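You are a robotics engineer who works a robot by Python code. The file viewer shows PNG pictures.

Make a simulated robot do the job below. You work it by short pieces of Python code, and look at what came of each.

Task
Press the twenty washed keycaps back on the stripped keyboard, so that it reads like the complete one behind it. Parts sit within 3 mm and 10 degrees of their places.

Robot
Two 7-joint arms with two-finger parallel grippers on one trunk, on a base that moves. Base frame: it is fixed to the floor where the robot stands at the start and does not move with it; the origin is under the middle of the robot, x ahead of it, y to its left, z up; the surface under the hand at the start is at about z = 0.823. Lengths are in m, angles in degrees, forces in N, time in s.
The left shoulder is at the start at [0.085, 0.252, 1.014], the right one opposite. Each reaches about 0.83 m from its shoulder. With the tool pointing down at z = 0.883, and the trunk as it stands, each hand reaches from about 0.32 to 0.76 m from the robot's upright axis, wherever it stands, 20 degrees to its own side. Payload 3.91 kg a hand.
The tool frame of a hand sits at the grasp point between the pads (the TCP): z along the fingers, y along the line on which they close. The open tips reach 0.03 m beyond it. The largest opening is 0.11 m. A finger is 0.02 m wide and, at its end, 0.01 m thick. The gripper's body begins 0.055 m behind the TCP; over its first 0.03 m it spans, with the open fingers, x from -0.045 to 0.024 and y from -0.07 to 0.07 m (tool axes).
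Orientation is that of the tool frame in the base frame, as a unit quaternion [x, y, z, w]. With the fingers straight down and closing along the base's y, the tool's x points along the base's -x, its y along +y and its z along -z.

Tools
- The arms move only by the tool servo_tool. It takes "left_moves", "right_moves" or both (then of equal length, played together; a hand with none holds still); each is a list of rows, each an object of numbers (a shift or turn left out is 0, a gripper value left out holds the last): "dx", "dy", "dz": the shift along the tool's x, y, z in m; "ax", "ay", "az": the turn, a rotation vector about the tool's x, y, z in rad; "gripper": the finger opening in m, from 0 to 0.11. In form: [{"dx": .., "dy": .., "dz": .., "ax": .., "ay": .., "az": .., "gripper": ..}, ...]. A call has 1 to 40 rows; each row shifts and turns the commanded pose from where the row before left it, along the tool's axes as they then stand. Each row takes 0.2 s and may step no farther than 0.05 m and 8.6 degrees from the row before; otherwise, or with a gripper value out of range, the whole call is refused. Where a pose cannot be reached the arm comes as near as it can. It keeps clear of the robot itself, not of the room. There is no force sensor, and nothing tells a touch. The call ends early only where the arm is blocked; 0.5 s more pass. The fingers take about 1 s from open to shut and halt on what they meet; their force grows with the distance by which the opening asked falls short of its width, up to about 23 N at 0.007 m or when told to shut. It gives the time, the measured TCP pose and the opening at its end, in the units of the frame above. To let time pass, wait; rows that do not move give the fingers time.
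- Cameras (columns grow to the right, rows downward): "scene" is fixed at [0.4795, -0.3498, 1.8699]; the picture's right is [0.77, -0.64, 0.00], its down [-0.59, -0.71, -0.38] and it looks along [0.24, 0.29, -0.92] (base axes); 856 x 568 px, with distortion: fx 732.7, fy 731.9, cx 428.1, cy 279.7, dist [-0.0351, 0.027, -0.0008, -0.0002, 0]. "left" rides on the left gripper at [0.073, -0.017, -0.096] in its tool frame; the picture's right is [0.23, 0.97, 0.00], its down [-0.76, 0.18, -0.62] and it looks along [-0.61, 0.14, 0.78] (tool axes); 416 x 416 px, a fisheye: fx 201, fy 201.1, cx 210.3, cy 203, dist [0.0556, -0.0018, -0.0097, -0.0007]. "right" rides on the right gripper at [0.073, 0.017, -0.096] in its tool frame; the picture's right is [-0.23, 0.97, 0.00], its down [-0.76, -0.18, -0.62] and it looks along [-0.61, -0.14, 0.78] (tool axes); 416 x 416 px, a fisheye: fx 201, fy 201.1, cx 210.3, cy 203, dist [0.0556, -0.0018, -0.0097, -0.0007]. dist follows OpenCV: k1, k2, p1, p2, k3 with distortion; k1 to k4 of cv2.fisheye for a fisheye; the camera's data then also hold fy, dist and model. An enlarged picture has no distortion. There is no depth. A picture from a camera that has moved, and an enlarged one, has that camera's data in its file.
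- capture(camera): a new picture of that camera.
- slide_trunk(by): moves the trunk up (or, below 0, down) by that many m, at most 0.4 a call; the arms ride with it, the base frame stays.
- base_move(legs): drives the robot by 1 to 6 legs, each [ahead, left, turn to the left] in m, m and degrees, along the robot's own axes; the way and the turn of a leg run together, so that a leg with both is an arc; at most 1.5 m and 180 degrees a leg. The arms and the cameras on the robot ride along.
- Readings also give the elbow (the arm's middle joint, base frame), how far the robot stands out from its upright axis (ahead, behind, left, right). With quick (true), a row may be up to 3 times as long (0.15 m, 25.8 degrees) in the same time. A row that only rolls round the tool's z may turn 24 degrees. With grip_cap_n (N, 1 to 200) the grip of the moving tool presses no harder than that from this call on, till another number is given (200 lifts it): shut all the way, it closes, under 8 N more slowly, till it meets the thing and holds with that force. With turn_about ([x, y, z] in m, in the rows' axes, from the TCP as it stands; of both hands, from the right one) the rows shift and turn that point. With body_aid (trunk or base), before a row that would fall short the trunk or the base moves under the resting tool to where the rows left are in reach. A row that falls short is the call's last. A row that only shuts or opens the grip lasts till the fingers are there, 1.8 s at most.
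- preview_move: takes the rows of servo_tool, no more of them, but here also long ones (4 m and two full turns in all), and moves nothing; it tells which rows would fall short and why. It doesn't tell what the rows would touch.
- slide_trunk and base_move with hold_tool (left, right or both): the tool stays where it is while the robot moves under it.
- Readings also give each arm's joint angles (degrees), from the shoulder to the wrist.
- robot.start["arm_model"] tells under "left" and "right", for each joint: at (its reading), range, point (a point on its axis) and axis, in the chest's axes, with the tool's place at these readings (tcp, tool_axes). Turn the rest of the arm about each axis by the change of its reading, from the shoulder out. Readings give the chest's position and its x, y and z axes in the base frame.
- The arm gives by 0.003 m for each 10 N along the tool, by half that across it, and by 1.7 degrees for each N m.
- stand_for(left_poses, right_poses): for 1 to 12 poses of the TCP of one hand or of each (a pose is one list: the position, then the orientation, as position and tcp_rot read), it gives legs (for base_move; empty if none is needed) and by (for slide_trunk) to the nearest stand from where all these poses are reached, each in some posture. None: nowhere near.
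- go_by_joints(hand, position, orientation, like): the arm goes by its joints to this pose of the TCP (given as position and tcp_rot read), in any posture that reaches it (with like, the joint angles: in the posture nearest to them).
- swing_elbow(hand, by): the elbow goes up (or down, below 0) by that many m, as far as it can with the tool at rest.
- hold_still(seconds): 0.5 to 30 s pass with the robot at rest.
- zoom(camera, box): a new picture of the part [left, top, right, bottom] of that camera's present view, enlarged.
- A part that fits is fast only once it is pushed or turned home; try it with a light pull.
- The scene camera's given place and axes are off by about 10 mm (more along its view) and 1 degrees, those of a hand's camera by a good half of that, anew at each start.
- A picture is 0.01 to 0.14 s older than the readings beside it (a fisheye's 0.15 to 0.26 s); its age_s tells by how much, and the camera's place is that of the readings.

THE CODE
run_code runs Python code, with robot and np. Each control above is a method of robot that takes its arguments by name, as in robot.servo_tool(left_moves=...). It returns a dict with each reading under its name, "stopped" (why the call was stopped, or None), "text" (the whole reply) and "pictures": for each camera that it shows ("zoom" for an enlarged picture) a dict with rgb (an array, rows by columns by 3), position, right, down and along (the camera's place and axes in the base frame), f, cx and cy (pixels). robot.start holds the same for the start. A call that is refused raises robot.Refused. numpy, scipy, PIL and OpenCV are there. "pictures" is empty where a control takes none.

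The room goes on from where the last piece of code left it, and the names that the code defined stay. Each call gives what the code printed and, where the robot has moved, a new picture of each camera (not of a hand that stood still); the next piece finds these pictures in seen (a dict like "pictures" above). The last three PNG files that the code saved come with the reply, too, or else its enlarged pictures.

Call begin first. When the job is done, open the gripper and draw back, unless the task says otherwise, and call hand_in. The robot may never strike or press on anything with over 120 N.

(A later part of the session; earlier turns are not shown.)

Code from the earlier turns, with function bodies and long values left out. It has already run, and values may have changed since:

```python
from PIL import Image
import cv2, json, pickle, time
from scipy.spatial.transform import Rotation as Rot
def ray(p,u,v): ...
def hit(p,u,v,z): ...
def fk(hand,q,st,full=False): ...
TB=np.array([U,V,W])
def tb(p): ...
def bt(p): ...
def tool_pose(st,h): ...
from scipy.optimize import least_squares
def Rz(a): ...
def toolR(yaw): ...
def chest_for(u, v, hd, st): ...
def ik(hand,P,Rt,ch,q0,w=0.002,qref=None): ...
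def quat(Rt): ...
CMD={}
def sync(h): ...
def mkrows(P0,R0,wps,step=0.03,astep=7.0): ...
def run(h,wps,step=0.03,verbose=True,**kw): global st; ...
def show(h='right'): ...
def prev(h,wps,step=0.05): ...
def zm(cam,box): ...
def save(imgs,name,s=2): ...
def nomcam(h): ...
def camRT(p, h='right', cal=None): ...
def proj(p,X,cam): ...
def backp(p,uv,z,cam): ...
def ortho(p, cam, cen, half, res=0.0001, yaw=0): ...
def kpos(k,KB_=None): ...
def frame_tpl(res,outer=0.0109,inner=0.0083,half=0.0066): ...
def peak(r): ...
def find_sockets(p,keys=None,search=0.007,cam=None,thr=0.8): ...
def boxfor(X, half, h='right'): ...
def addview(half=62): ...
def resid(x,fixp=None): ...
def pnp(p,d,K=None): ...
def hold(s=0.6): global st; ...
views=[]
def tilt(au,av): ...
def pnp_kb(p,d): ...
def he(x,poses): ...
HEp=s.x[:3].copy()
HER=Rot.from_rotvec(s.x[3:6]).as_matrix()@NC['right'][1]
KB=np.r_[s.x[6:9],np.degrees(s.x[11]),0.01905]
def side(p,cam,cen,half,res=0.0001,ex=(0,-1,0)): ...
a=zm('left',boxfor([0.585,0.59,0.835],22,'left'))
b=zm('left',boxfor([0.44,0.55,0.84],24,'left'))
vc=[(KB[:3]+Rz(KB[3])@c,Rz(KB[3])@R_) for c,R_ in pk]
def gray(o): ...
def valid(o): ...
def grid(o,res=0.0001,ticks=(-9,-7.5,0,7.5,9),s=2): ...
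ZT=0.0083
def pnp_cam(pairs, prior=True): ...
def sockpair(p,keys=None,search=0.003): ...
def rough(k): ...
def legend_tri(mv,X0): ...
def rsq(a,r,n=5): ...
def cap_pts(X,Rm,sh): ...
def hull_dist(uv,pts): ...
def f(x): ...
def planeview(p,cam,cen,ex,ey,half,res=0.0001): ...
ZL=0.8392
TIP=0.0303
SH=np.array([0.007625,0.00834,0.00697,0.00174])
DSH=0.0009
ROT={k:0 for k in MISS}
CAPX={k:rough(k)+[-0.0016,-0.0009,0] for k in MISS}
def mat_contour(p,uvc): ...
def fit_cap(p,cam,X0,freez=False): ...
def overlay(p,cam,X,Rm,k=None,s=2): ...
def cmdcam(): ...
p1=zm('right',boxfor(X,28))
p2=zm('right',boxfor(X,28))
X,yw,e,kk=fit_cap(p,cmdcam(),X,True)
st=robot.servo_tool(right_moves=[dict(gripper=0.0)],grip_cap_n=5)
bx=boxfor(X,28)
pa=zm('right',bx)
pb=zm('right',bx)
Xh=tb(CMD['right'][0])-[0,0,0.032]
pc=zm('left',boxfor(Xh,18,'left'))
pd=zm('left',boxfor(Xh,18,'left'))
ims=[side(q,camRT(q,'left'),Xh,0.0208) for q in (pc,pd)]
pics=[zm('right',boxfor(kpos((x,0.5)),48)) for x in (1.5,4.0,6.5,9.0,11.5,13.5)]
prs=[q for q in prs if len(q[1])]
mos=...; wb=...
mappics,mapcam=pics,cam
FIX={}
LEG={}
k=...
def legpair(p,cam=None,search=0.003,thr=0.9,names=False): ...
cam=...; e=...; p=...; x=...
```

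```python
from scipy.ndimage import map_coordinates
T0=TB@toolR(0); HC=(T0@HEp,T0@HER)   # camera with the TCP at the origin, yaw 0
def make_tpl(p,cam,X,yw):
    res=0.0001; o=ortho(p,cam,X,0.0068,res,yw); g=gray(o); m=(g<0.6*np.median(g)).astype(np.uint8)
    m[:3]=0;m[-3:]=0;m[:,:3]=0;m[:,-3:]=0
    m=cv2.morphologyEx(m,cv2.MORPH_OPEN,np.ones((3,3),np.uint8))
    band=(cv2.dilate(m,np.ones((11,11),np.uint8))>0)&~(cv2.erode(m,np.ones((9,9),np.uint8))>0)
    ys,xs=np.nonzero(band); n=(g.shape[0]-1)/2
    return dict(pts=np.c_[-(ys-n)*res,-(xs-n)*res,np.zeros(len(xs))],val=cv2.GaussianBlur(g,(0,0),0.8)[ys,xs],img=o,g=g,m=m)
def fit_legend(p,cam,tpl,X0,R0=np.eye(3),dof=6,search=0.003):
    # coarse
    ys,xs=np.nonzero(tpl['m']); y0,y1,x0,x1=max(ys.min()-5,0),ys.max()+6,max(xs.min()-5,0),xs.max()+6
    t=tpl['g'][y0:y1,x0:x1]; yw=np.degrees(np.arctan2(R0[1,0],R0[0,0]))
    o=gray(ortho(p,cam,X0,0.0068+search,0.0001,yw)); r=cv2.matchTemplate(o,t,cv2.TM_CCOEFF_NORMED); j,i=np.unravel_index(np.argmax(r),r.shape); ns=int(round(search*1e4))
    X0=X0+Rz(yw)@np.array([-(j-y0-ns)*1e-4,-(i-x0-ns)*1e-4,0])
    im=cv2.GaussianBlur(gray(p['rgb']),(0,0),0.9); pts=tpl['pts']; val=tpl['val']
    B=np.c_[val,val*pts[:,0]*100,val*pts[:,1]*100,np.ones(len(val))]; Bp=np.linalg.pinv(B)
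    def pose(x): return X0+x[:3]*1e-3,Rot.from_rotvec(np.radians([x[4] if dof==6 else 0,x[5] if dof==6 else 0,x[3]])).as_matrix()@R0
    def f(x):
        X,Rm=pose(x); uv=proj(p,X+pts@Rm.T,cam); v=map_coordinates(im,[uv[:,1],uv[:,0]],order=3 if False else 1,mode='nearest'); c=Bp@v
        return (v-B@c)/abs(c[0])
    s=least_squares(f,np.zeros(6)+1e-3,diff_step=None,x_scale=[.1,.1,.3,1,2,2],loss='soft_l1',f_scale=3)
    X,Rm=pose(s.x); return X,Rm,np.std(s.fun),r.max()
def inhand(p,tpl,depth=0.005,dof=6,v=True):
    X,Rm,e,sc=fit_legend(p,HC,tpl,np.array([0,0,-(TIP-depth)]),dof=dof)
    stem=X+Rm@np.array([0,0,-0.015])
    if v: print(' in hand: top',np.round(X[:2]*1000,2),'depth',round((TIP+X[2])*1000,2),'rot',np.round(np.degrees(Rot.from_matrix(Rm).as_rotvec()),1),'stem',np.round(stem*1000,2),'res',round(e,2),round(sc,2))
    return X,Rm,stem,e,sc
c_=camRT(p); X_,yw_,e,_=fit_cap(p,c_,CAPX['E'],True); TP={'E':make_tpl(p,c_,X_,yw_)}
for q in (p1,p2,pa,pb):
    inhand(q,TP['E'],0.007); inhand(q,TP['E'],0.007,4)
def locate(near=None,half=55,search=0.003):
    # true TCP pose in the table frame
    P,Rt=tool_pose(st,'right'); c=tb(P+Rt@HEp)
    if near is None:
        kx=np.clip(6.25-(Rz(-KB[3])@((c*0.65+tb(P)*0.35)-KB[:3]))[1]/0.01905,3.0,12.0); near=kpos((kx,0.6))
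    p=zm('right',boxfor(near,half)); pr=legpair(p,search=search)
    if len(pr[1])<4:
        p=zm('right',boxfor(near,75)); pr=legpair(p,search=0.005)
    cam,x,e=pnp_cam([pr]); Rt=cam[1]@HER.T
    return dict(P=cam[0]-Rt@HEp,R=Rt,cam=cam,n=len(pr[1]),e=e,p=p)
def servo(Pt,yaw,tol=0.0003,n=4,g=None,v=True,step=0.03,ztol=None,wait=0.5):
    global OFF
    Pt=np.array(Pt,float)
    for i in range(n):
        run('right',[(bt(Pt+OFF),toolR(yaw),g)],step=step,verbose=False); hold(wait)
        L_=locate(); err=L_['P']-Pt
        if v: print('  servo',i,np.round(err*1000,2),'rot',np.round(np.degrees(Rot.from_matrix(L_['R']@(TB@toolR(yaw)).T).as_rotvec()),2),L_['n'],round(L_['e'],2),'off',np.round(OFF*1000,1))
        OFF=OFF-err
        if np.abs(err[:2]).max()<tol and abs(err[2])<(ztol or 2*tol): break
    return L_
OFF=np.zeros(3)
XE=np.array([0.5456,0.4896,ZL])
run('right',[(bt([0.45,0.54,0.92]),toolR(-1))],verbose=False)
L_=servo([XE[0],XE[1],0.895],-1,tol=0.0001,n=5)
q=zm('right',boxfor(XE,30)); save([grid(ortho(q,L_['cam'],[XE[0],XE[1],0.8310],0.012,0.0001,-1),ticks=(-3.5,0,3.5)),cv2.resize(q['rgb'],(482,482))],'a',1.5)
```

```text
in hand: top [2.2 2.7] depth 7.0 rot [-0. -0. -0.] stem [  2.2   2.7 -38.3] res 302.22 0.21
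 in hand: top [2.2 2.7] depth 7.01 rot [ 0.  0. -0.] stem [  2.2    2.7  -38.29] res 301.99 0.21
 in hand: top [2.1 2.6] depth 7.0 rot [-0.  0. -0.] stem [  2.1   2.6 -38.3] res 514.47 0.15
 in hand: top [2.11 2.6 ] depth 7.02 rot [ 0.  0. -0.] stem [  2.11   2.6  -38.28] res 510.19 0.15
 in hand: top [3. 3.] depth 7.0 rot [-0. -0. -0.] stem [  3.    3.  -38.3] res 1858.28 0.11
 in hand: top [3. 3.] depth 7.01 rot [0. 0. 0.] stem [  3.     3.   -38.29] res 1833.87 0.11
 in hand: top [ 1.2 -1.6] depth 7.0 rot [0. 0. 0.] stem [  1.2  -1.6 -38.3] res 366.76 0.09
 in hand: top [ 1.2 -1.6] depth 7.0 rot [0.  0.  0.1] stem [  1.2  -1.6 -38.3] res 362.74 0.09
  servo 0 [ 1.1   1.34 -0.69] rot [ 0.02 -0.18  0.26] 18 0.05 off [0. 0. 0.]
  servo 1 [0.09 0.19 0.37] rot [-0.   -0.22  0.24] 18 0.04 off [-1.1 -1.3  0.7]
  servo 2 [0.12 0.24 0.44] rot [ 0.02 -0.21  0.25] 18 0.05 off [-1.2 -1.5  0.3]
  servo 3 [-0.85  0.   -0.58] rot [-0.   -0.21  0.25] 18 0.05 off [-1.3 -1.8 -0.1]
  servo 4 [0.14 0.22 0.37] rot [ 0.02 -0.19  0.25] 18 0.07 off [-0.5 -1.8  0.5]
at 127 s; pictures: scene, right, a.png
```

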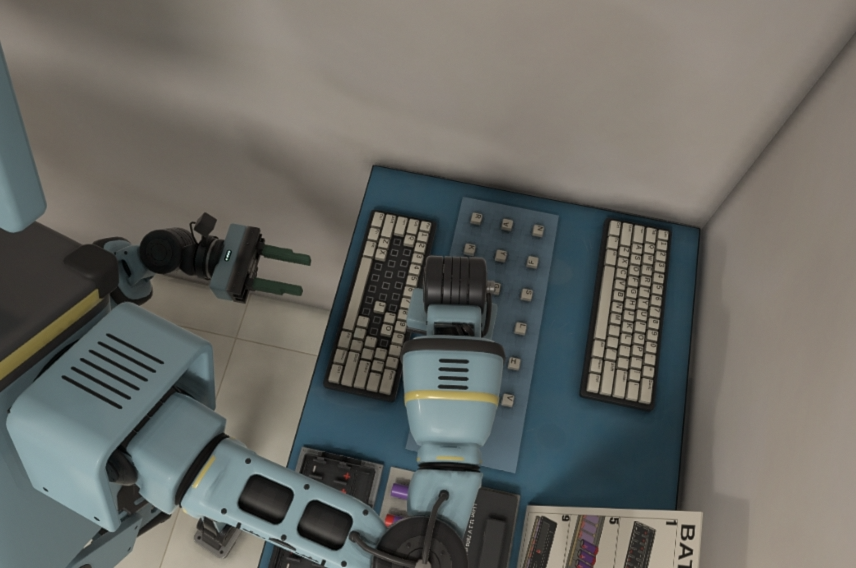

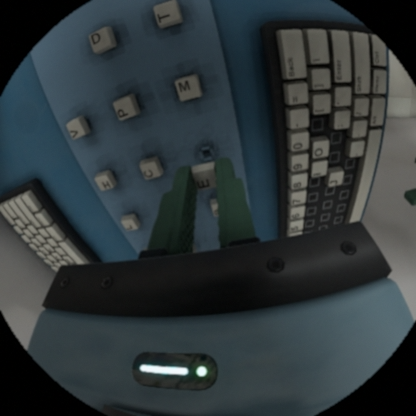

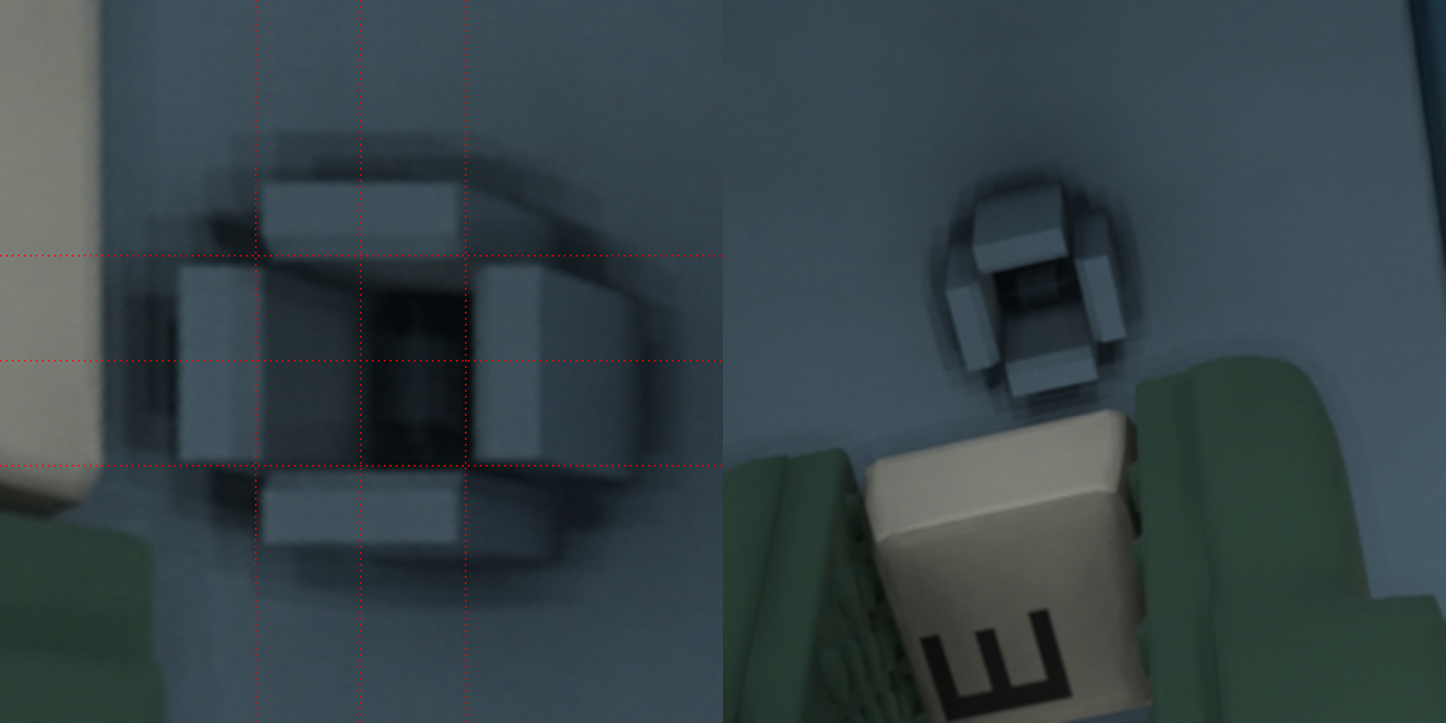

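```python
def mat_contour(p,uvc):
    im=cv2.GaussianBlur(p['rgb'].astype(np.float32),(0,0),0.7); s=3
    im=cv2.resize(im,None,fx=s,fy=s,interpolation=cv2.INTER_CUBIC); R_,G_,B_=im[...,0],im[...,1],im[...,2]
    m=(((B_-R_)/(B_+R_+1)<0.09)&((G_-R_)/(G_+R_+1)<0.09)).astype(np.uint8)
    m=cv2.morphologyEx(m,cv2.MORPH_OPEN,np.ones((7,7),np.uint8))
    m&=(R_>30).astype(np.uint8)|cv2.erode(m,np.ones((15,15),np.uint8))
    cs,_=cv2.findContours(m,cv2.RETR_EXTERNAL,cv2.CHAIN_APPROX_NONE)
    c=max(cs,key=lambda c:cv2.pointPolygonTest(c,(float(uvc[0]*s),float(uvc[1]*s)),True))
    return ((c[::6,0]+0.5)/s-0.5)
X_,yw_,e,_=fit_cap(p1,HC,np.array([0,0,-0.026]),True); print(X_,yw_,e)
TP={'E':make_tpl(p1,HC,X_,yw_)}
for q_ in (p1,p2,pa,pb,q):
    inhand(q_,TP['E'],0.007); inhand(q_,TP['E'],0.007,4)
```

```text
[-0.     -0.0009 -0.0253] -0.5645186188307826 4.68661570444724
 in hand: top [-0.33 -2.07] depth 6.91 rot [-0.  1. -0.] stem [ -0.59  -2.08 -38.38] res 3.92 0.98
 in hand: top [-0.34 -2.11] depth 6.95 rot [ 0.   0.  -0.1] stem [ -0.34  -2.11 -38.35] res 4.79 0.98
 in hand: top [-0.33 -2.18] depth 6.99 rot [-0.   0.3 -0. ] stem [ -0.41  -2.18 -38.31] res 5.14 0.97
 in hand: top [-0.33 -2.18] depth 6.99 rot [ 0.  0. -0.] stem [ -0.33  -2.18 -38.31] res 5.37 0.97
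 in hand: top [0.32 0.58] depth 7.0 rot [ 0.1 -0.  -0.1] stem [  0.33   0.59 -38.3 ] res 4.02 0.98
 in hand: top [0.32 0.58] depth 7.0 rot [ 0.  0. -0.] stem [  0.32   0.58 -38.3 ] res 4.08 0.98
 in hand: top [0.33 0.6 ] depth 7.01 rot [ 0.  -0.  -0.1] stem [  0.33   0.61 -38.29] res 5.15 0.97
 in hand: top [0.33 0.6 ] depth 7.01 rot [ 0.  0. -0.] stem [  0.33   0.6  -38.29] res 5.19 0.97
 in hand: top [0.3  0.62] depth 7.06 rot [ 0.  -0.1 -0.1] stem [  0.33   0.63 -38.24] res 4.95 0.92
 in hand: top [0.3 0.6] depth 7.09 rot [ 0.   0.  -0.1] stem [  0.3    0.6  -38.21] res 4.95 0.92
at 127 s; pictures: none, as the robot has not moved
```

```python
def gn(f,x0,h,n=15,c=None):
    x=np.array(x0,float); h=np.array(h,float)
    for it in range(n):
        r=f(x); J=np.array([(f(x+np.eye(len(x))[i]*h[i])-f(x-np.eye(len(x))[i]*h[i]))/(2*h[i]) for i in range(len(x))]).T
        w=np.ones(len(r)) if c is None else 1/np.sqrt(1+(r/c)**2)
        dx=-np.linalg.lstsq(J*w[:,None],r*w,rcond=1e-9)[0]; x=x+dx
        if np.max(np.abs(dx/h))<0.02: break
    return x,f(x)
def fit_legend(p,cam,tpl,X0,R0=np.eye(3),dof=6,search=0.004):
    ys,xs=np.nonzero(tpl['m']); y0,y1,x0,x1=max(ys.min()-5,0),ys.max()+6,max(xs.min()-5,0),xs.max()+6
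    t=tpl['g'][y0:y1,x0:x1]; yw=np.degrees(np.arctan2(R0[1,0],R0[0,0]))
    o=gray(ortho(p,cam,X0,0.0068+search,0.0001,yw)); r=cv2.matchTemplate(o,t,cv2.TM_CCOEFF_NORMED); j,i=np.unravel_index(np.argmax(r),r.shape); ns=int(round(search*1e4))
    X0=X0+Rz(yw)@np.array([-(j-y0-ns)*1e-4,-(i-x0-ns)*1e-4,0])
    im=cv2.GaussianBlur(gray(p['rgb']),(0,0),0.9).astype(float); pts=tpl['pts']; val=tpl['val'].astype(float)
    B=np.c_[val,val*pts[:,0]*100,val*pts[:,1]*100,np.ones(len(val))]; Bp=np.linalg.pinv(B)
    def pose(x): return X0+x[:3]*1e-3,Rot.from_rotvec(np.radians([x[4] if dof==6 else 0,x[5] if dof==6 else 0,x[3]])).as_matrix()@R0
    def f(x):
        X,Rm=pose(x); uv=proj(p,X+pts@Rm.T,cam); v=map_coordinates(im,[uv[:,1],uv[:,0]],order=1,mode='nearest'); c=Bp@v
        return (v-B@c)/abs(c[0])
    x,r_=gn(f,np.zeros(dof),[.03,.03,.03,.3,.3,.3][:dof],25,4.0)
    X,Rm=pose(x); return X,Rm,np.std(r_),r.max()
def fit_cap(p,cam,X0,freez=False):
    k=mat_contour(p,proj(p,X0,cam)[0])
    def f(x): return hull_dist(proj(p,cap_pts(np.array([X0[0]+x[0]*1e-3,X0[1]+x[1]*1e-3,X0[2]-DSH+(x[3]*1e-3 if freez else 0)]),Rz(x[2]),SH),cam),k)
    x,r=gn(f,[0,0,-1,0][:4 if freez else 3],[.03,.03,.2,.03][:4 if freez else 3],30,1.5)
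    return X0+np.array([x[0],x[1],x[3] if freez else 0])*1e-3,x[2],np.std(r),k
X_,yw_,e,kk=fit_cap(p1,HC,np.array([0,0,-0.026]),True); print(X_,yw_,e)
save(overlay(p1,HC,X_,Rz(yw_),kk),'a',1)
TP={'E':make_tpl(p1,HC,X_,yw_)}
for q_ in (p1,p2,pa,pb,q):
    inhand(q_,TP['E'],0.007); inhand(q_,TP['E'],0.007,4)
```

```text
[-0.0004 -0.0015 -0.0242] 0.02913392928277228 5.759762410486314
 in hand: top [-0.42 -1.45] depth 6.09 rot [-0. -0.  0.] stem [ -0.41  -1.45 -39.21] res 0.77 1.0
 in hand: top [-0.42 -1.45] depth 6.1 rot [0. 0. 0.] stem [ -0.42  -1.45 -39.2 ] res 0.77 1.0
 in hand: top [-0.42 -1.52] depth 6.17 rot [-0.4  0.   0.1] stem [ -0.43  -1.63 -39.13] res 2.19 0.98
 in hand: top [-0.39 -1.45] depth 6.02 rot [0.  0.  0.1] stem [ -0.39  -1.45 -39.28] res 2.26 0.98
 in hand: top [-0.37 -0.95] depth 9.66 rot [-0.6 -0.   0.1] stem [ -0.36  -1.11 -35.64] res 2.32 0.97
 in hand: top [-0.33 -0.85] depth 9.45 rot [0.  0.  0.2] stem [ -0.33  -0.85 -35.85] res 2.46 0.97
 in hand: top [-0.37 -0.95] depth 9.7 rot [-0.7 -0.2  0.1] stem [ -0.31  -1.14 -35.6 ] res 3.69 0.96
 in hand: top [-0.33 -0.81] depth 9.43 rot [0.  0.  0.2] stem [ -0.33  -0.81 -35.87] res 3.83 0.96
 in hand: top [-0.39 -0.89] depth 9.71 rot [-0.8 -0.2  0.1] stem [ -0.34  -1.09 -35.59] res 3.61 0.93
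 in hand: top [-0.36 -0.85] depth 9.59 rot [0.  0.  0.2] stem [ -0.36  -0.85 -35.71] res 3.72 0.93
at 127 s; pictures: a.png
```

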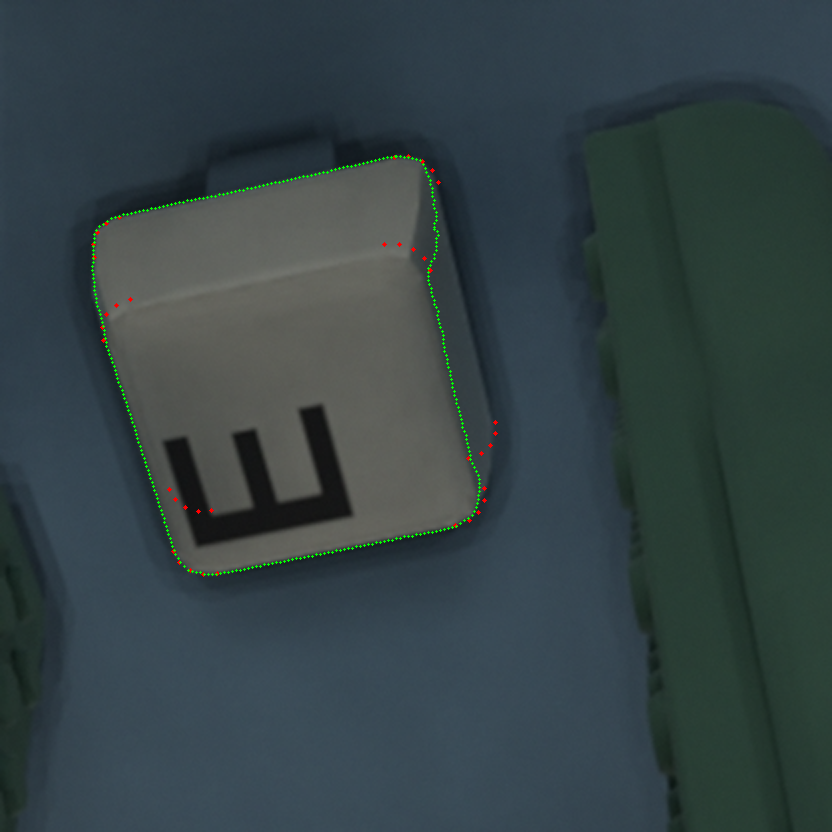

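```python
def grip(g,cap=None):
    global st
    st=robot.servo_tool(right_moves=[dict(gripper=float(g))],**({'grip_cap_n':cap} if cap else {})); return st['right_opening']
def rel(dz,step=0.03,g=None,wait=0.5,du=0,dv=0):
    run('right',[(CMD['right'][0]+bt([du,dv,dz]),CMD['right'][1],g)],step=step,verbose=False)
    if wait: hold(wait)
HB=[178,145,234,201]
L_=servo([0.5457,0.4900,0.8705],-1.2,tol=0.0004)
rel(-0.0088,0.003); L_=locate(); print(L_['P']); inhand(zm('right',HB),TP['E'],0.008)
grip(0.03); rel(0.028,0.01); L_=locate(); print(L_['P'])
ph=zm('right',boxfor(XE,26)); X_,yw_,e,kk=fit_cap(ph,L_['cam'],XE); print(X_,yw_,e,fit_cap(ph,L_['cam'],XE,True)[:3])
TP['E']=make_tpl(ph,L_['cam'],X_,yw_); save(overlay(ph,L_['cam'],X_,Rz(yw_),kk),'a',1)
inhand(pa,TP['E'],0.008); inhand(p1,TP['E'],0.005)
L_=servo([X_[0],X_[1],ZL+TIP-0.005],yw_-0.2,tol=0.0005,step=0.008)
inhand(zm('right',HB),TP['E'])
print(grip(0,3)); hold(0.5); inhand(zm('right',HB),TP['E'])
for dz in (0.0012,0.0012,0.002):
    rel(dz); print(st['right_opening'],locate()['P']); inhand(zm('right',HB),TP['E'])
```

```text
servo 0 [ 0.25 -0.47  0.48] rot [ 0.06 -0.2  -0.03] 12 0.04 off [-0.6 -2.   0.1]
  servo 1 [ 0.29 -0.52 -0.36] rot [ 0.07 -0.21 -0.06] 13 0.06 off [-0.9 -1.5 -0.4]
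  servo 2 [ 0.05  0.46 -0.31] rot [ 0.05 -0.23 -0.05] 12 0.04 off [-1.1 -1.  -0. ]
  servo 3 [0.06 0.53 0.72] rot [ 0.06 -0.22 -0.05] 13 0.07 off [-1.2 -1.5  0.3]
[0.5455 0.4898 0.8628]
 in hand: top [-0.4  -0.94] depth 9.79 rot [-0.6 -0.   0.1] stem [ -0.39  -1.11 -35.51] res 2.4 0.98
[0.5449 0.4895 0.8903]
[0.5456 0.4898 0.8392] -0.8433877285937621 0.8916160953794298 (array([0.5453, 0.4889, 0.8412]), np.float64(-1.0095855327572751), np.float64(0.6678181175199779))
 in hand: top [-0.04 -0.15] depth 8.13 rot [-0.9  0.2  0.3] stem [ -0.08  -0.37 -37.17] res 3.77 0.97
 in hand: top [-0.1  -0.67] depth 4.55 rot [-0.4  0.2  0.2] stem [ -0.15  -0.77 -40.75] res 1.78 0.99
  servo 0 [-0.56 -0.84 -0.26] rot [ 0.02 -0.25 -0.2 ] 11 0.04 off [-1.3 -2.  -0.4]
  servo 1 [ 0.25  0.38 -0.29] rot [ 0.01 -0.21 -0.18] 12 0.07 off [-0.7 -1.2 -0.2]
 in hand: top [-0.42 -0.3 ] depth 5.35 rot [-0.4  0.3  0.4] stem [ -0.49  -0.4  -39.95] res 2.07 0.99
0.016
 in hand: top [-0.01 -0.44] depth 5.59 rot [-0.7  0.7  0.2] stem [ -0.2   -0.63 -39.71] res 3.44 0.97
0.016 [0.5458 0.4901 0.8653]
 in hand: top [-0.01 -0.44] depth 5.6 rot [-0.7  0.7  0.2] stem [ -0.2   -0.62 -39.7 ] res 3.32 0.97
0.016 [0.5459 0.49   0.867 ]
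 in hand: top [-0.02 -0.46] depth 5.62 rot [-0.6  0.8  0.3] stem [ -0.22  -0.62 -39.67] res 3.26 0.97
0.016 [0.5459 0.4901 0.8689]
 in hand: top [-0.01 -0.45] depth 5.6 rot [-0.6  0.8  0.3] stem [ -0.21  -0.62 -39.7 ] res 3.31 0.97
at 142 s; pictures: scene, right, a.png
```

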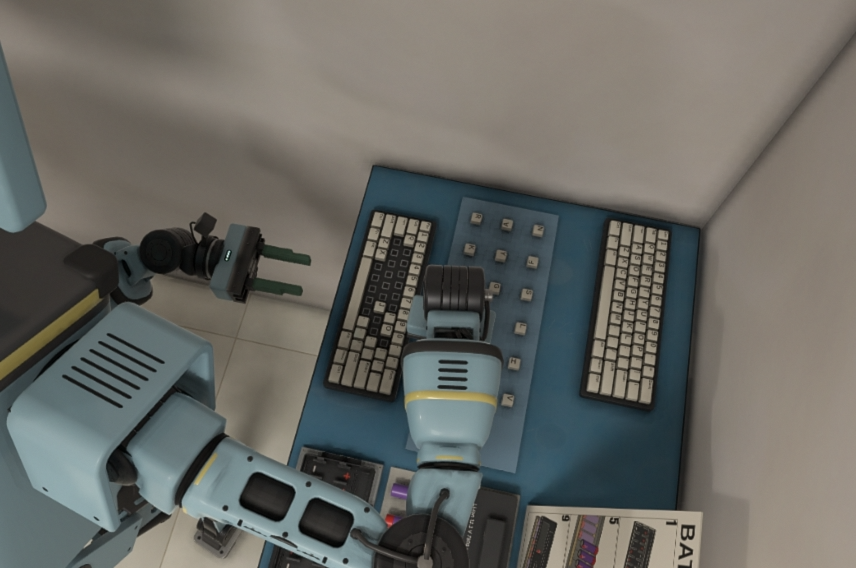

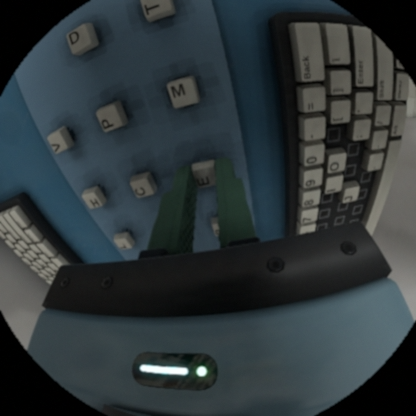

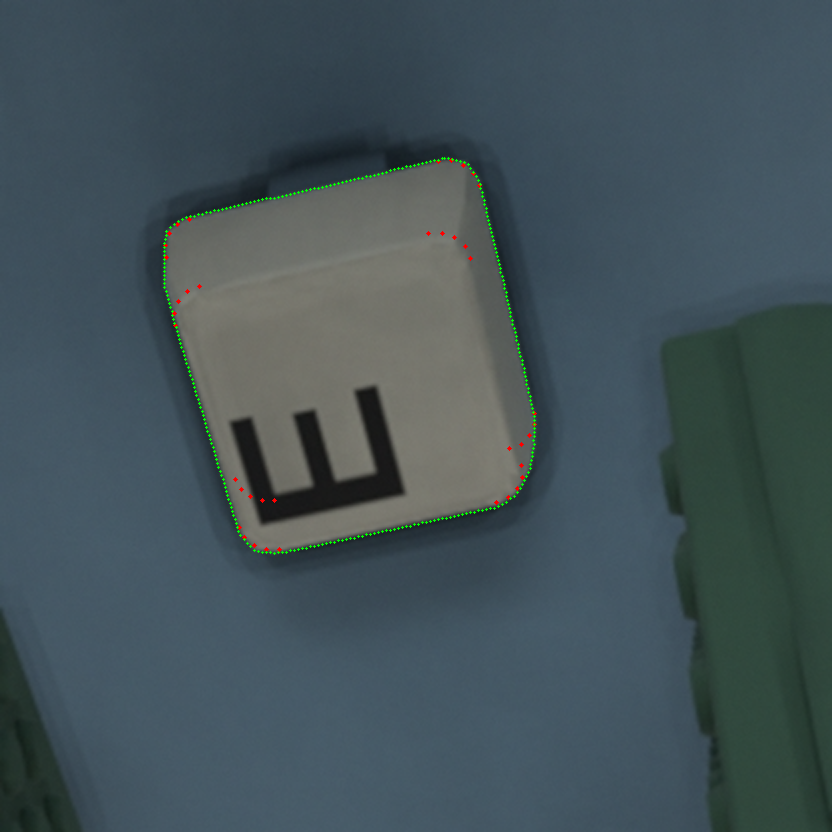

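```python
rel(0.008,0.004,wait=0); rel(0.022,wait=0.4)
k='E'
Xi,Ri,stem,e,sc=inhand(zm('right',HB),TP[k])
def place_target(k,stem,yaw,h):
    t=kpos(k)+[0,0,h]; return t-Rz(yaw)@stem
yaw=KB[3]-np.degrees(np.arctan2(Ri[1,0],Ri[0,0]))-0.1
Pt=place_target(k,stem,yaw,0.0025)
L_=servo([Pt[0],Pt[1],0.895],yaw,n=1)
Xi,Ri,stem,e,sc=inhand(zm('right',HB),TP[k]); Pt=place_target(k,stem,yaw,0.0025)
L_=servo(Pt,yaw,tol=0.00035,step=0.01)
a=zm('right',HB); b=zm('left',boxfor(kpos(k)+[0,0,0.004],14,'left')); save([a,b],'a',2)
```

```text
Traceback (most recent call last):
  File "code37", line 2, in <module>
    rel(0.008,0.004,wait=0); rel(0.022,wait=0.4)
                             ~~~^^^^^^^^^^^^^^^^
  File "code36", line 7, in rel
    if wait: hold(wait)
             ~~~~^^^^^^
  File "code17", line 4, in hold
    st=robot.hold_still(seconds=s); return st
Refused: 0.4 is not a number from 0.5 to 30
at 144 s; pictures: scene, right
```

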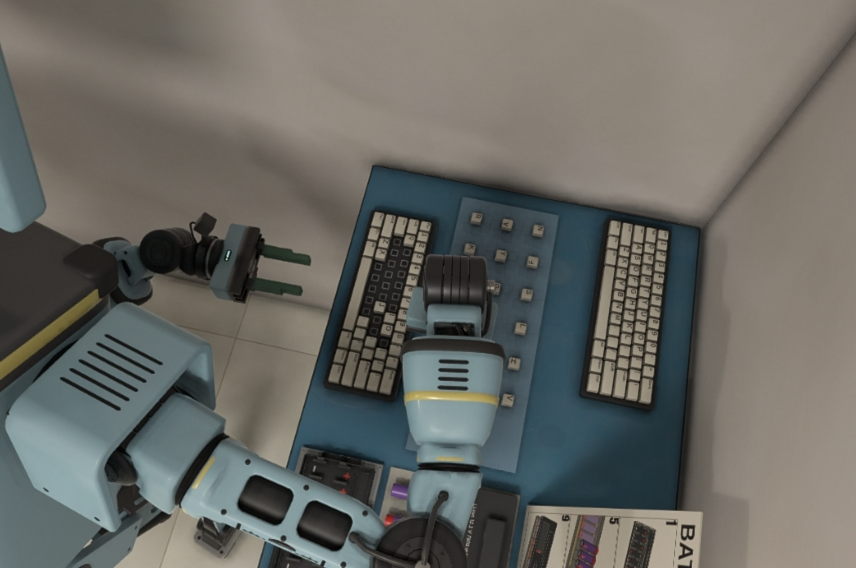

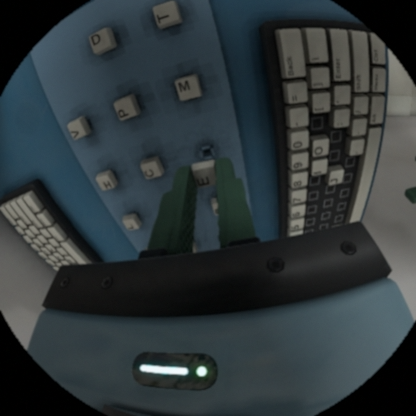

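```python
hold(0.5)
k='E'
Xi,Ri,stem,e,sc=inhand(zm('right',HB),TP[k])
def place_target(k,stem,yaw,h):
    t=kpos(k)+[0,0,h]; return t-Rz(yaw)@stem
yaw=KB[3]-np.degrees(np.arctan2(Ri[1,0],Ri[0,0]))-0.1
Pt=place_target(k,stem,yaw,0.0025)
L_=servo([Pt[0],Pt[1],0.895],yaw,n=1)
Xi,Ri,stem,e,sc=inhand(zm('right',HB),TP[k]); Pt=place_target(k,stem,yaw,0.0025)
L_=servo(Pt,yaw,tol=0.00035,step=0.01)
a=zm('right',HB); b=zm('left',boxfor(kpos(k)+[0,0,0.004],14,'left')); save([a,b],'a',2)
```

```text
in hand: top [-0.02 -0.49] depth 5.67 rot [-0.7  0.7  0.3] stem [ -0.2   -0.67 -39.63] res 3.71 0.97
  servo 0 [-0.61  0.04 -0.18] rot [-0.06 -0.17  0.11] 4 0.02 off [-1.  -1.5  0.1]
 in hand: top [-0.03 -0.54] depth 5.74 rot [-0.8  0.5  0.2] stem [ -0.16  -0.76 -39.56] res 4.34 0.98
  servo 0 [-0.08  0.12 -0.42] rot [-0.03 -0.18  0.12] 8 0.04 off [-0.3 -1.6  0.3]
at 148 s; pictures: scene, right, a.png
```

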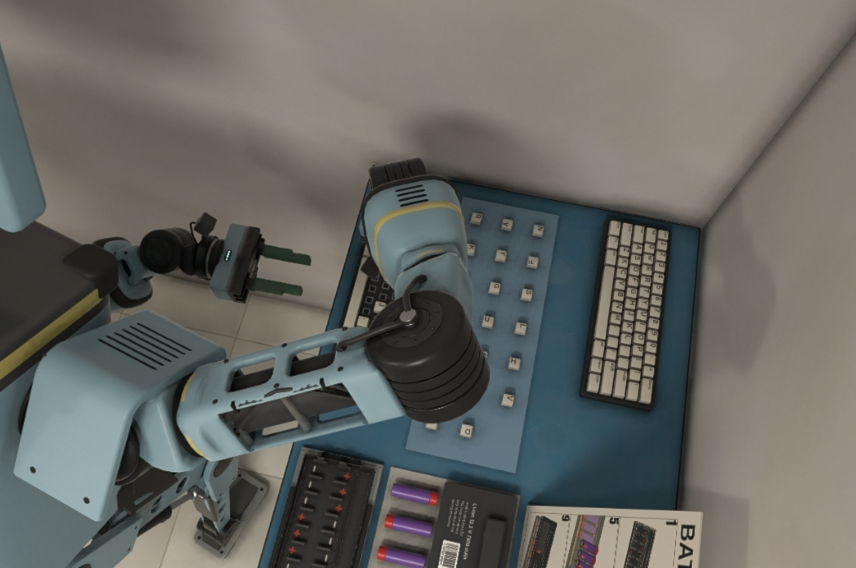

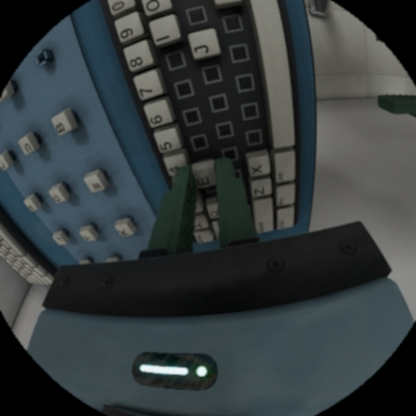

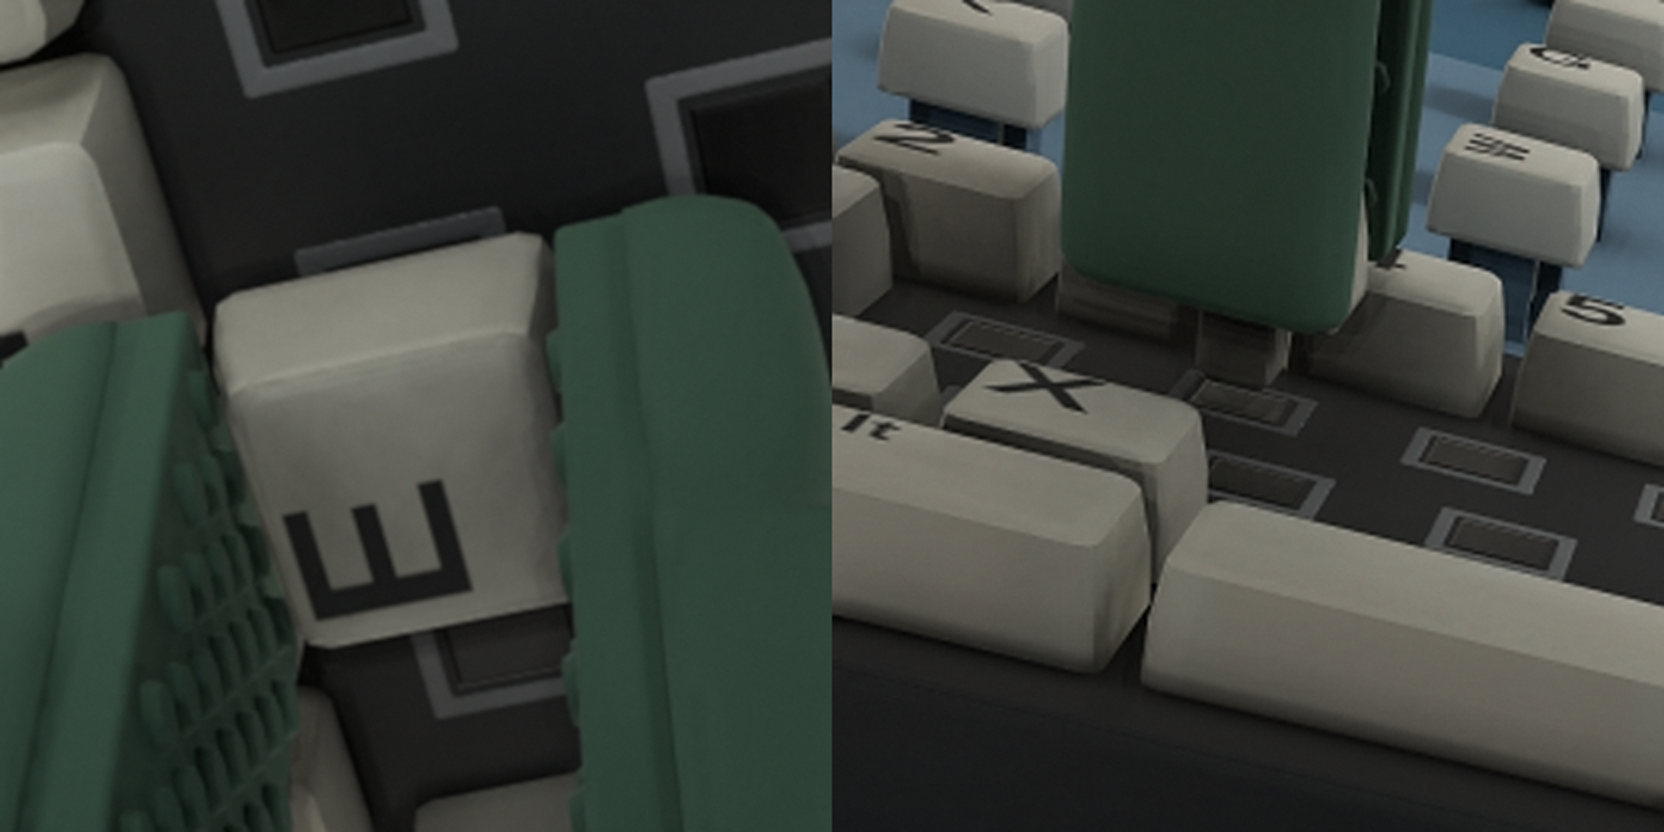

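```python
ZN=KB[2]+ZT
print((L_['P'][2]-TIP-ZN)*1000)
rel(ZN+TIP+0.0003-L_['P'][2],0.0015); L_=locate(); print('tip gap',(L_['P'][2]-TIP-ZN)*1000,'stem',1000*(L_['P']+Rz(yaw)@stem-kpos(k)))
a=zm('right',HB); inhand(a,TP[k]); bl=boxfor(kpos(k)+[0,0,0.004],14,'left'); b=zm('left',bl)
save([a,b],'a',1.5)
```

```text
3.037982958106311
tip gap 0.6826803087929267 stem [ 0.5471 -0.2111 -0.2776]
 in hand: top [ 0.   -0.42] depth 5.52 rot [-0.5  0.5  0.2] stem [ -0.14  -0.56 -39.78] res 3.13 0.99
at 149 s; pictures: scene, a.png
```

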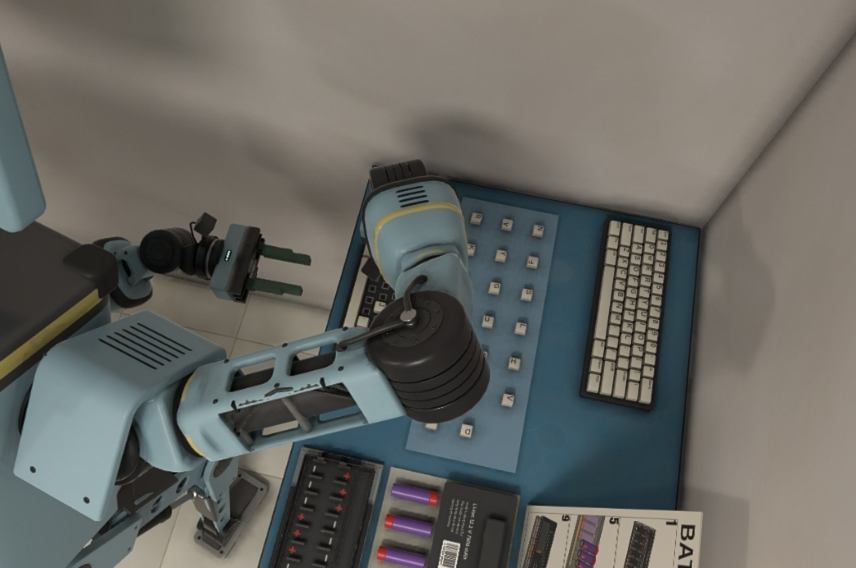

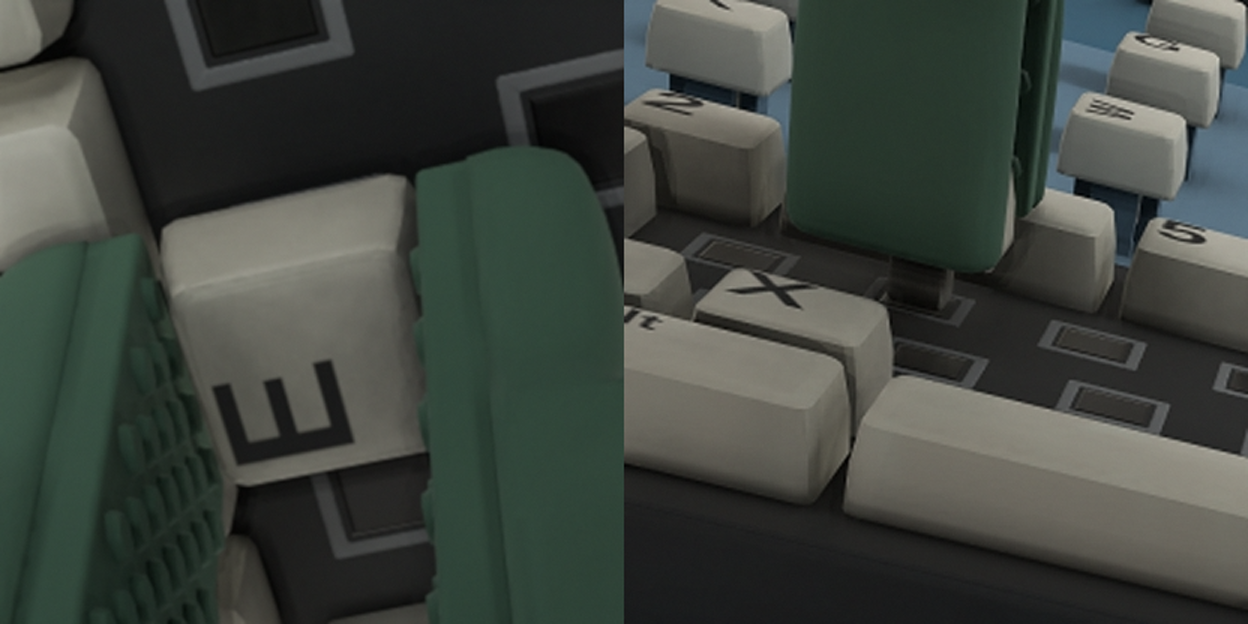

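```python
rel(-0.0005,du=-0.0004); L_=locate(); print('tip gap',(L_['P'][2]-TIP-ZN)*1000,'stem',1000*(L_['P']+Rz(yaw)@stem-kpos(k)))
inhand(zm('right',HB),TP[k])
grip(0.023); hold(0.5); L_=locate()
def seat(k,L_,h=0.002,dof=6,p=None):
    p=zm('right',boxfor(kpos(k)+[0,0,ZT],26)) if p is None else p
    X,Rm,e,sc=fit_legend(p,L_['cam'],TP[k],kpos(k)+[0,0,ZT+h],Rz(KB[3]-ROT[k]),dof=dof)
    d=1000*(X-kpos(k)-[0,0,ZT]); rv=np.degrees(Rot.from_matrix(Rm@Rz(KB[3]-ROT[k]).T).as_rotvec())
    print(' seat',k,np.round(d,2),'rot',np.round(rv,1),'res',round(e,2),round(sc,2)); return d,rv,sc,p
d,rv,sc,a=seat(k,L_); b=zm('left',bl)
rel(0.012); L_=locate(); d,rv,sc,c=seat(k,L_); e_=zm('left',bl)
Image.fromarray(np.vstack([np.hstack([a['rgb'],b['rgb']]),np.hstack([c['rgb'],e_['rgb']])])).resize((1248,1248),Image.BICUBIC).save('a.png')
```

```text
tip gap 0.6807042563855559 stem [ 0.5795 -0.2227 -0.2796]
 in hand: top [ 0.   -0.42] depth 5.52 rot [-0.5  0.5  0.2] stem [ -0.13  -0.55 -39.78] res 3.12 0.99
 seat E [-0.25  0.21 -0.37] rot [-0.4  0.2  0.2] res 2.74 0.98
 seat E [-0.23  0.39 -0.79] rot [0.1 0.  0.3] res 1.69 0.98
at 152 s; pictures: scene, right, a.png
```

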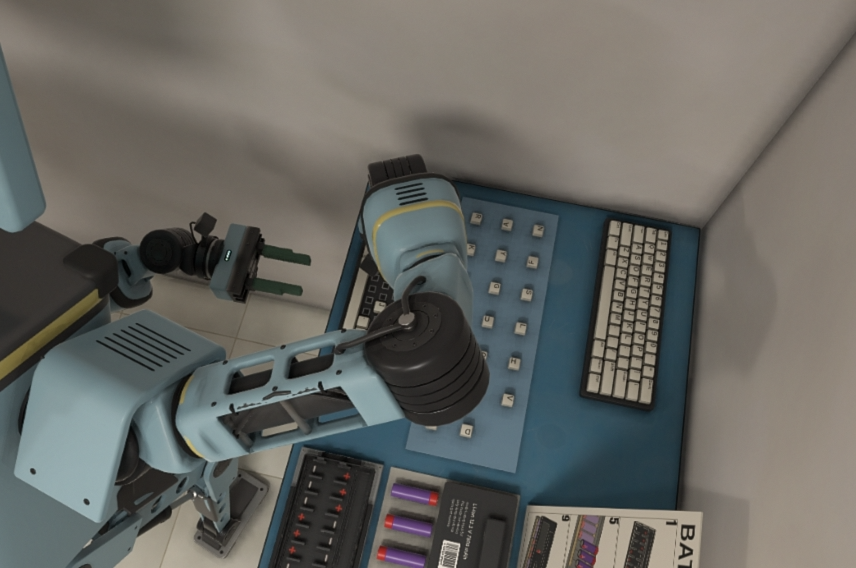

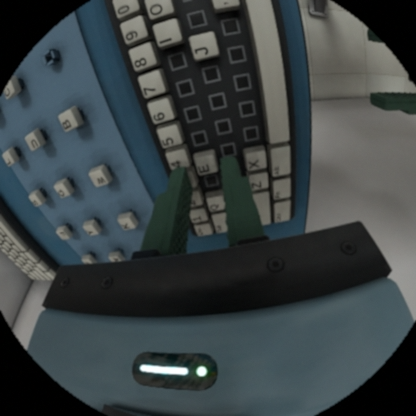

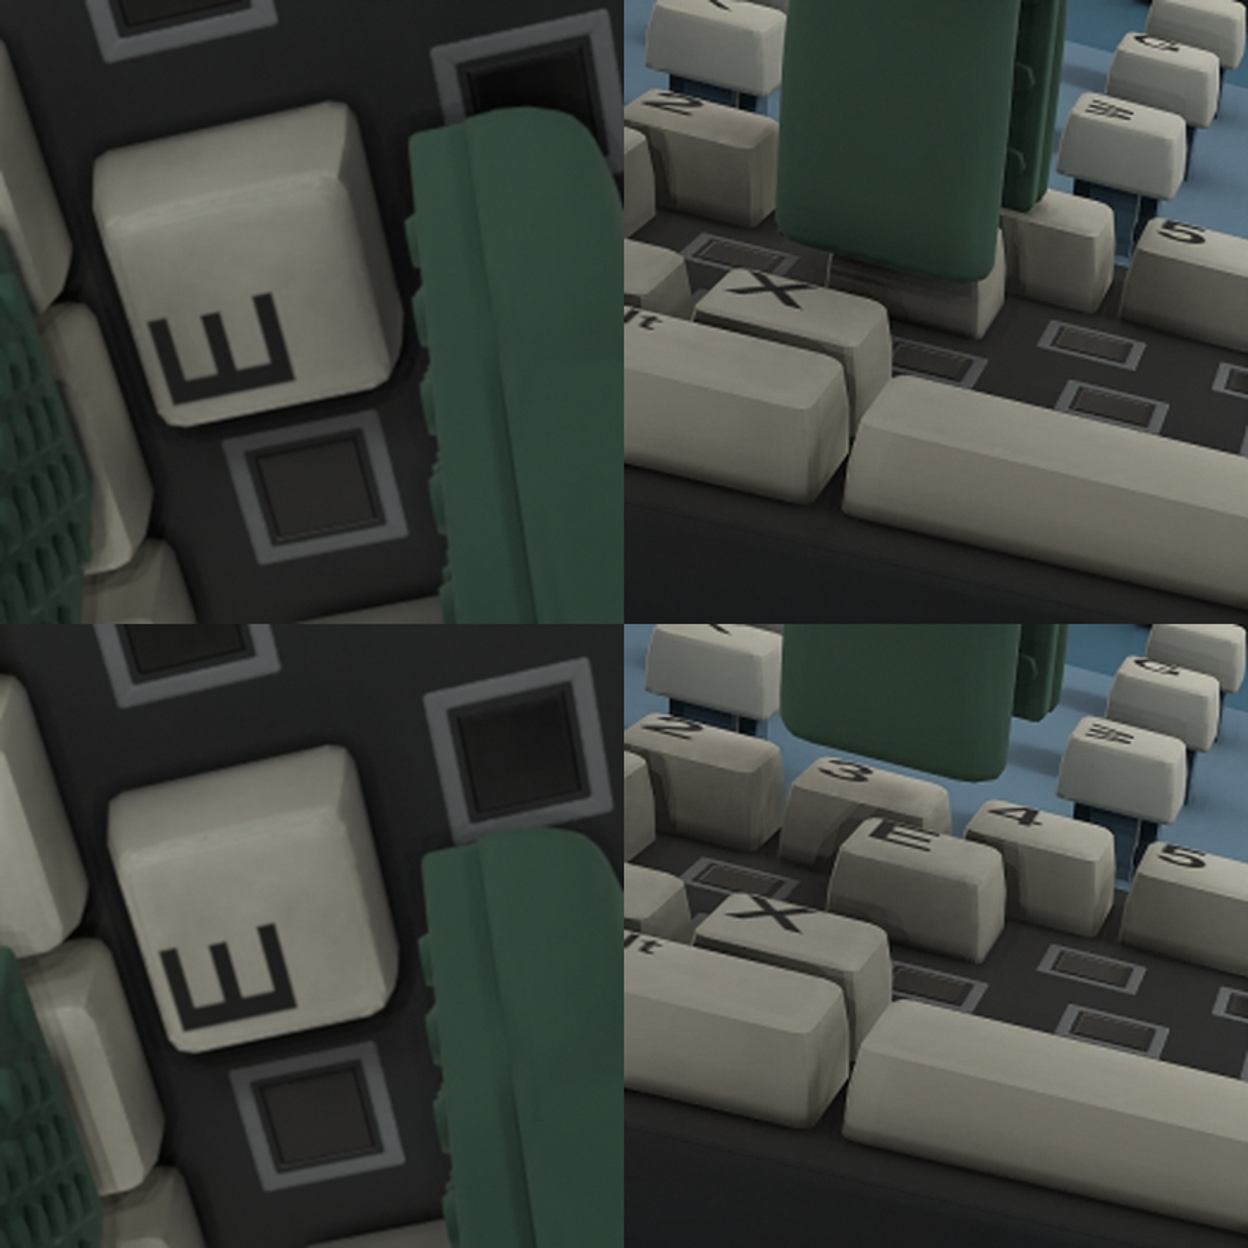

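```python
def pulltest(k,yaw,cap=3,lift=0.003,depth=0.006):
    X=kpos(k)
    servo([X[0],X[1],0.89],yaw,n=1,g=0.023,v=False)
    L_=servo([X[0],X[1],ZN+TIP+0.003],yaw,tol=0.0005,v=False)
    seat(k,L_,0)
    rel(ZN+TIP-depth-L_['P'][2],0.004); L_=locate(); print('tip',(L_['P'][2]-TIP-ZN)*1000); seat(k,L_,0)
    print(grip(0,cap)); hold(0.5); L_=locate(); seat(k,L_,0); z0=L_['P'][2]
    rel(lift,0.001); L_=locate(); print('rose',(L_['P'][2]-z0)*1000,st['right_opening']); d=seat(k,L_,0.001)
    b=zm('left',boxfor(kpos(k)+[0,0,0.004],14,'left'))
    grip(0.023); hold(0.5); rel(0.012); L_=locate(); seat(k,L_,0)
    return d[3],b
a,b=pulltest('E',89); save([a,b],'a',1.5)
```

```text
seat E [-0.53  0.03 -0.63] rot [ 0.5 -0.7  0.2] res 4.52 0.97
tip -6.56560434620701
 seat E [-0.34 -0.   -0.38] rot [ 0.5 -0.9  0.1] res 4.74 0.97
0.0163
 seat E [ 0.37 -0.25  0.67] rot [-0.1 -1.8  0.2] res 7.49 0.93
rose 2.9382007479862304 0.0158
 seat E [ 0.44 -0.28  0.81] rot [-0.1 -2.   0.2] res 7.94 0.92
 seat E [-0.37 -0.05 -0.54] rot [ 0.5 -0.5  0.2] res 3.85 0.98
at 165 s; pictures: scene, right, a.png
```

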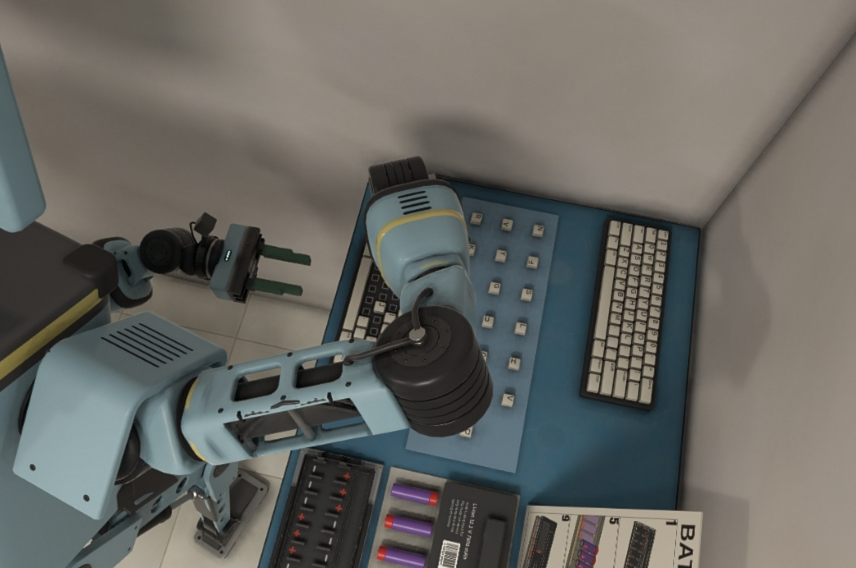

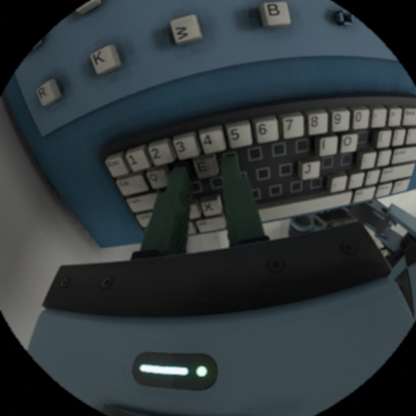

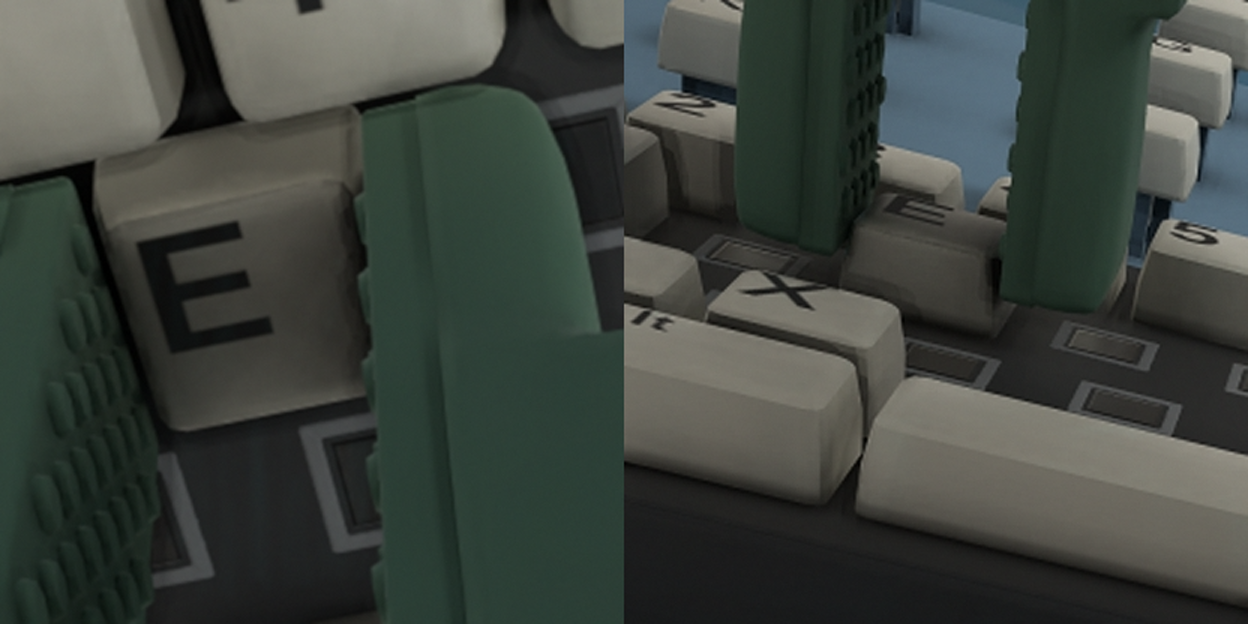

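```python
X=kpos('E')
L_=servo([X[0],X[1],0.89],-1.1,n=1,g=0.023,v=False); seat('E',L_,0)
grip(0)
L_=servo([X[0],X[1],ZN+TIP+0.002],-1.1,tol=0.0005)
z=0.002+ (L_['P'][2]-(ZN+TIP+0.002))
ims=[]
for i in range(4):
    rel(-0.0018,0.001); z-=0.0018; L_=locate(); print('cmd',round(z*1000,1),'true',np.round(1000*(L_['P']-X-[0,0,ZT+TIP]),2),L_['n'])
    if i in(0,3): ims.append(zm('left',boxfor(X+[0,0,0.004],14,'left')))
rel(0.02,0.01); grip(0.023); hold(0.5); L_=locate(); d,rv,sc,a=seat('E',L_,0); ims.append(zm('left',boxfor(X+[0,0,0.004],14,'left')))
save(ims,'a',1.3)
```

```text
seat E [-0.03  0.17 -0.31] rot [ 0.1 -0.1  0.3] res 1.82 0.99
  servo 0 [-0.14  0.13 -0.4 ] rot [ 0.05 -0.16 -0.12] 9 0.05 off [-1.1 -1.3  0.8]
cmd -0.2 true [-0.16  0.11  0.63] 9
cmd -2.0 true [-0.26  0.15  0.56] 9
cmd -3.8 true [-0.24  0.04  0.53] 9
cmd -5.6 true [-0.34  0.1   0.51] 9
 seat E [ 0.08  0.33 -0.8 ] rot [ 0.  -0.1  0.3] res 1.77 0.99
at 178 s; pictures: scene, right, a.png
```

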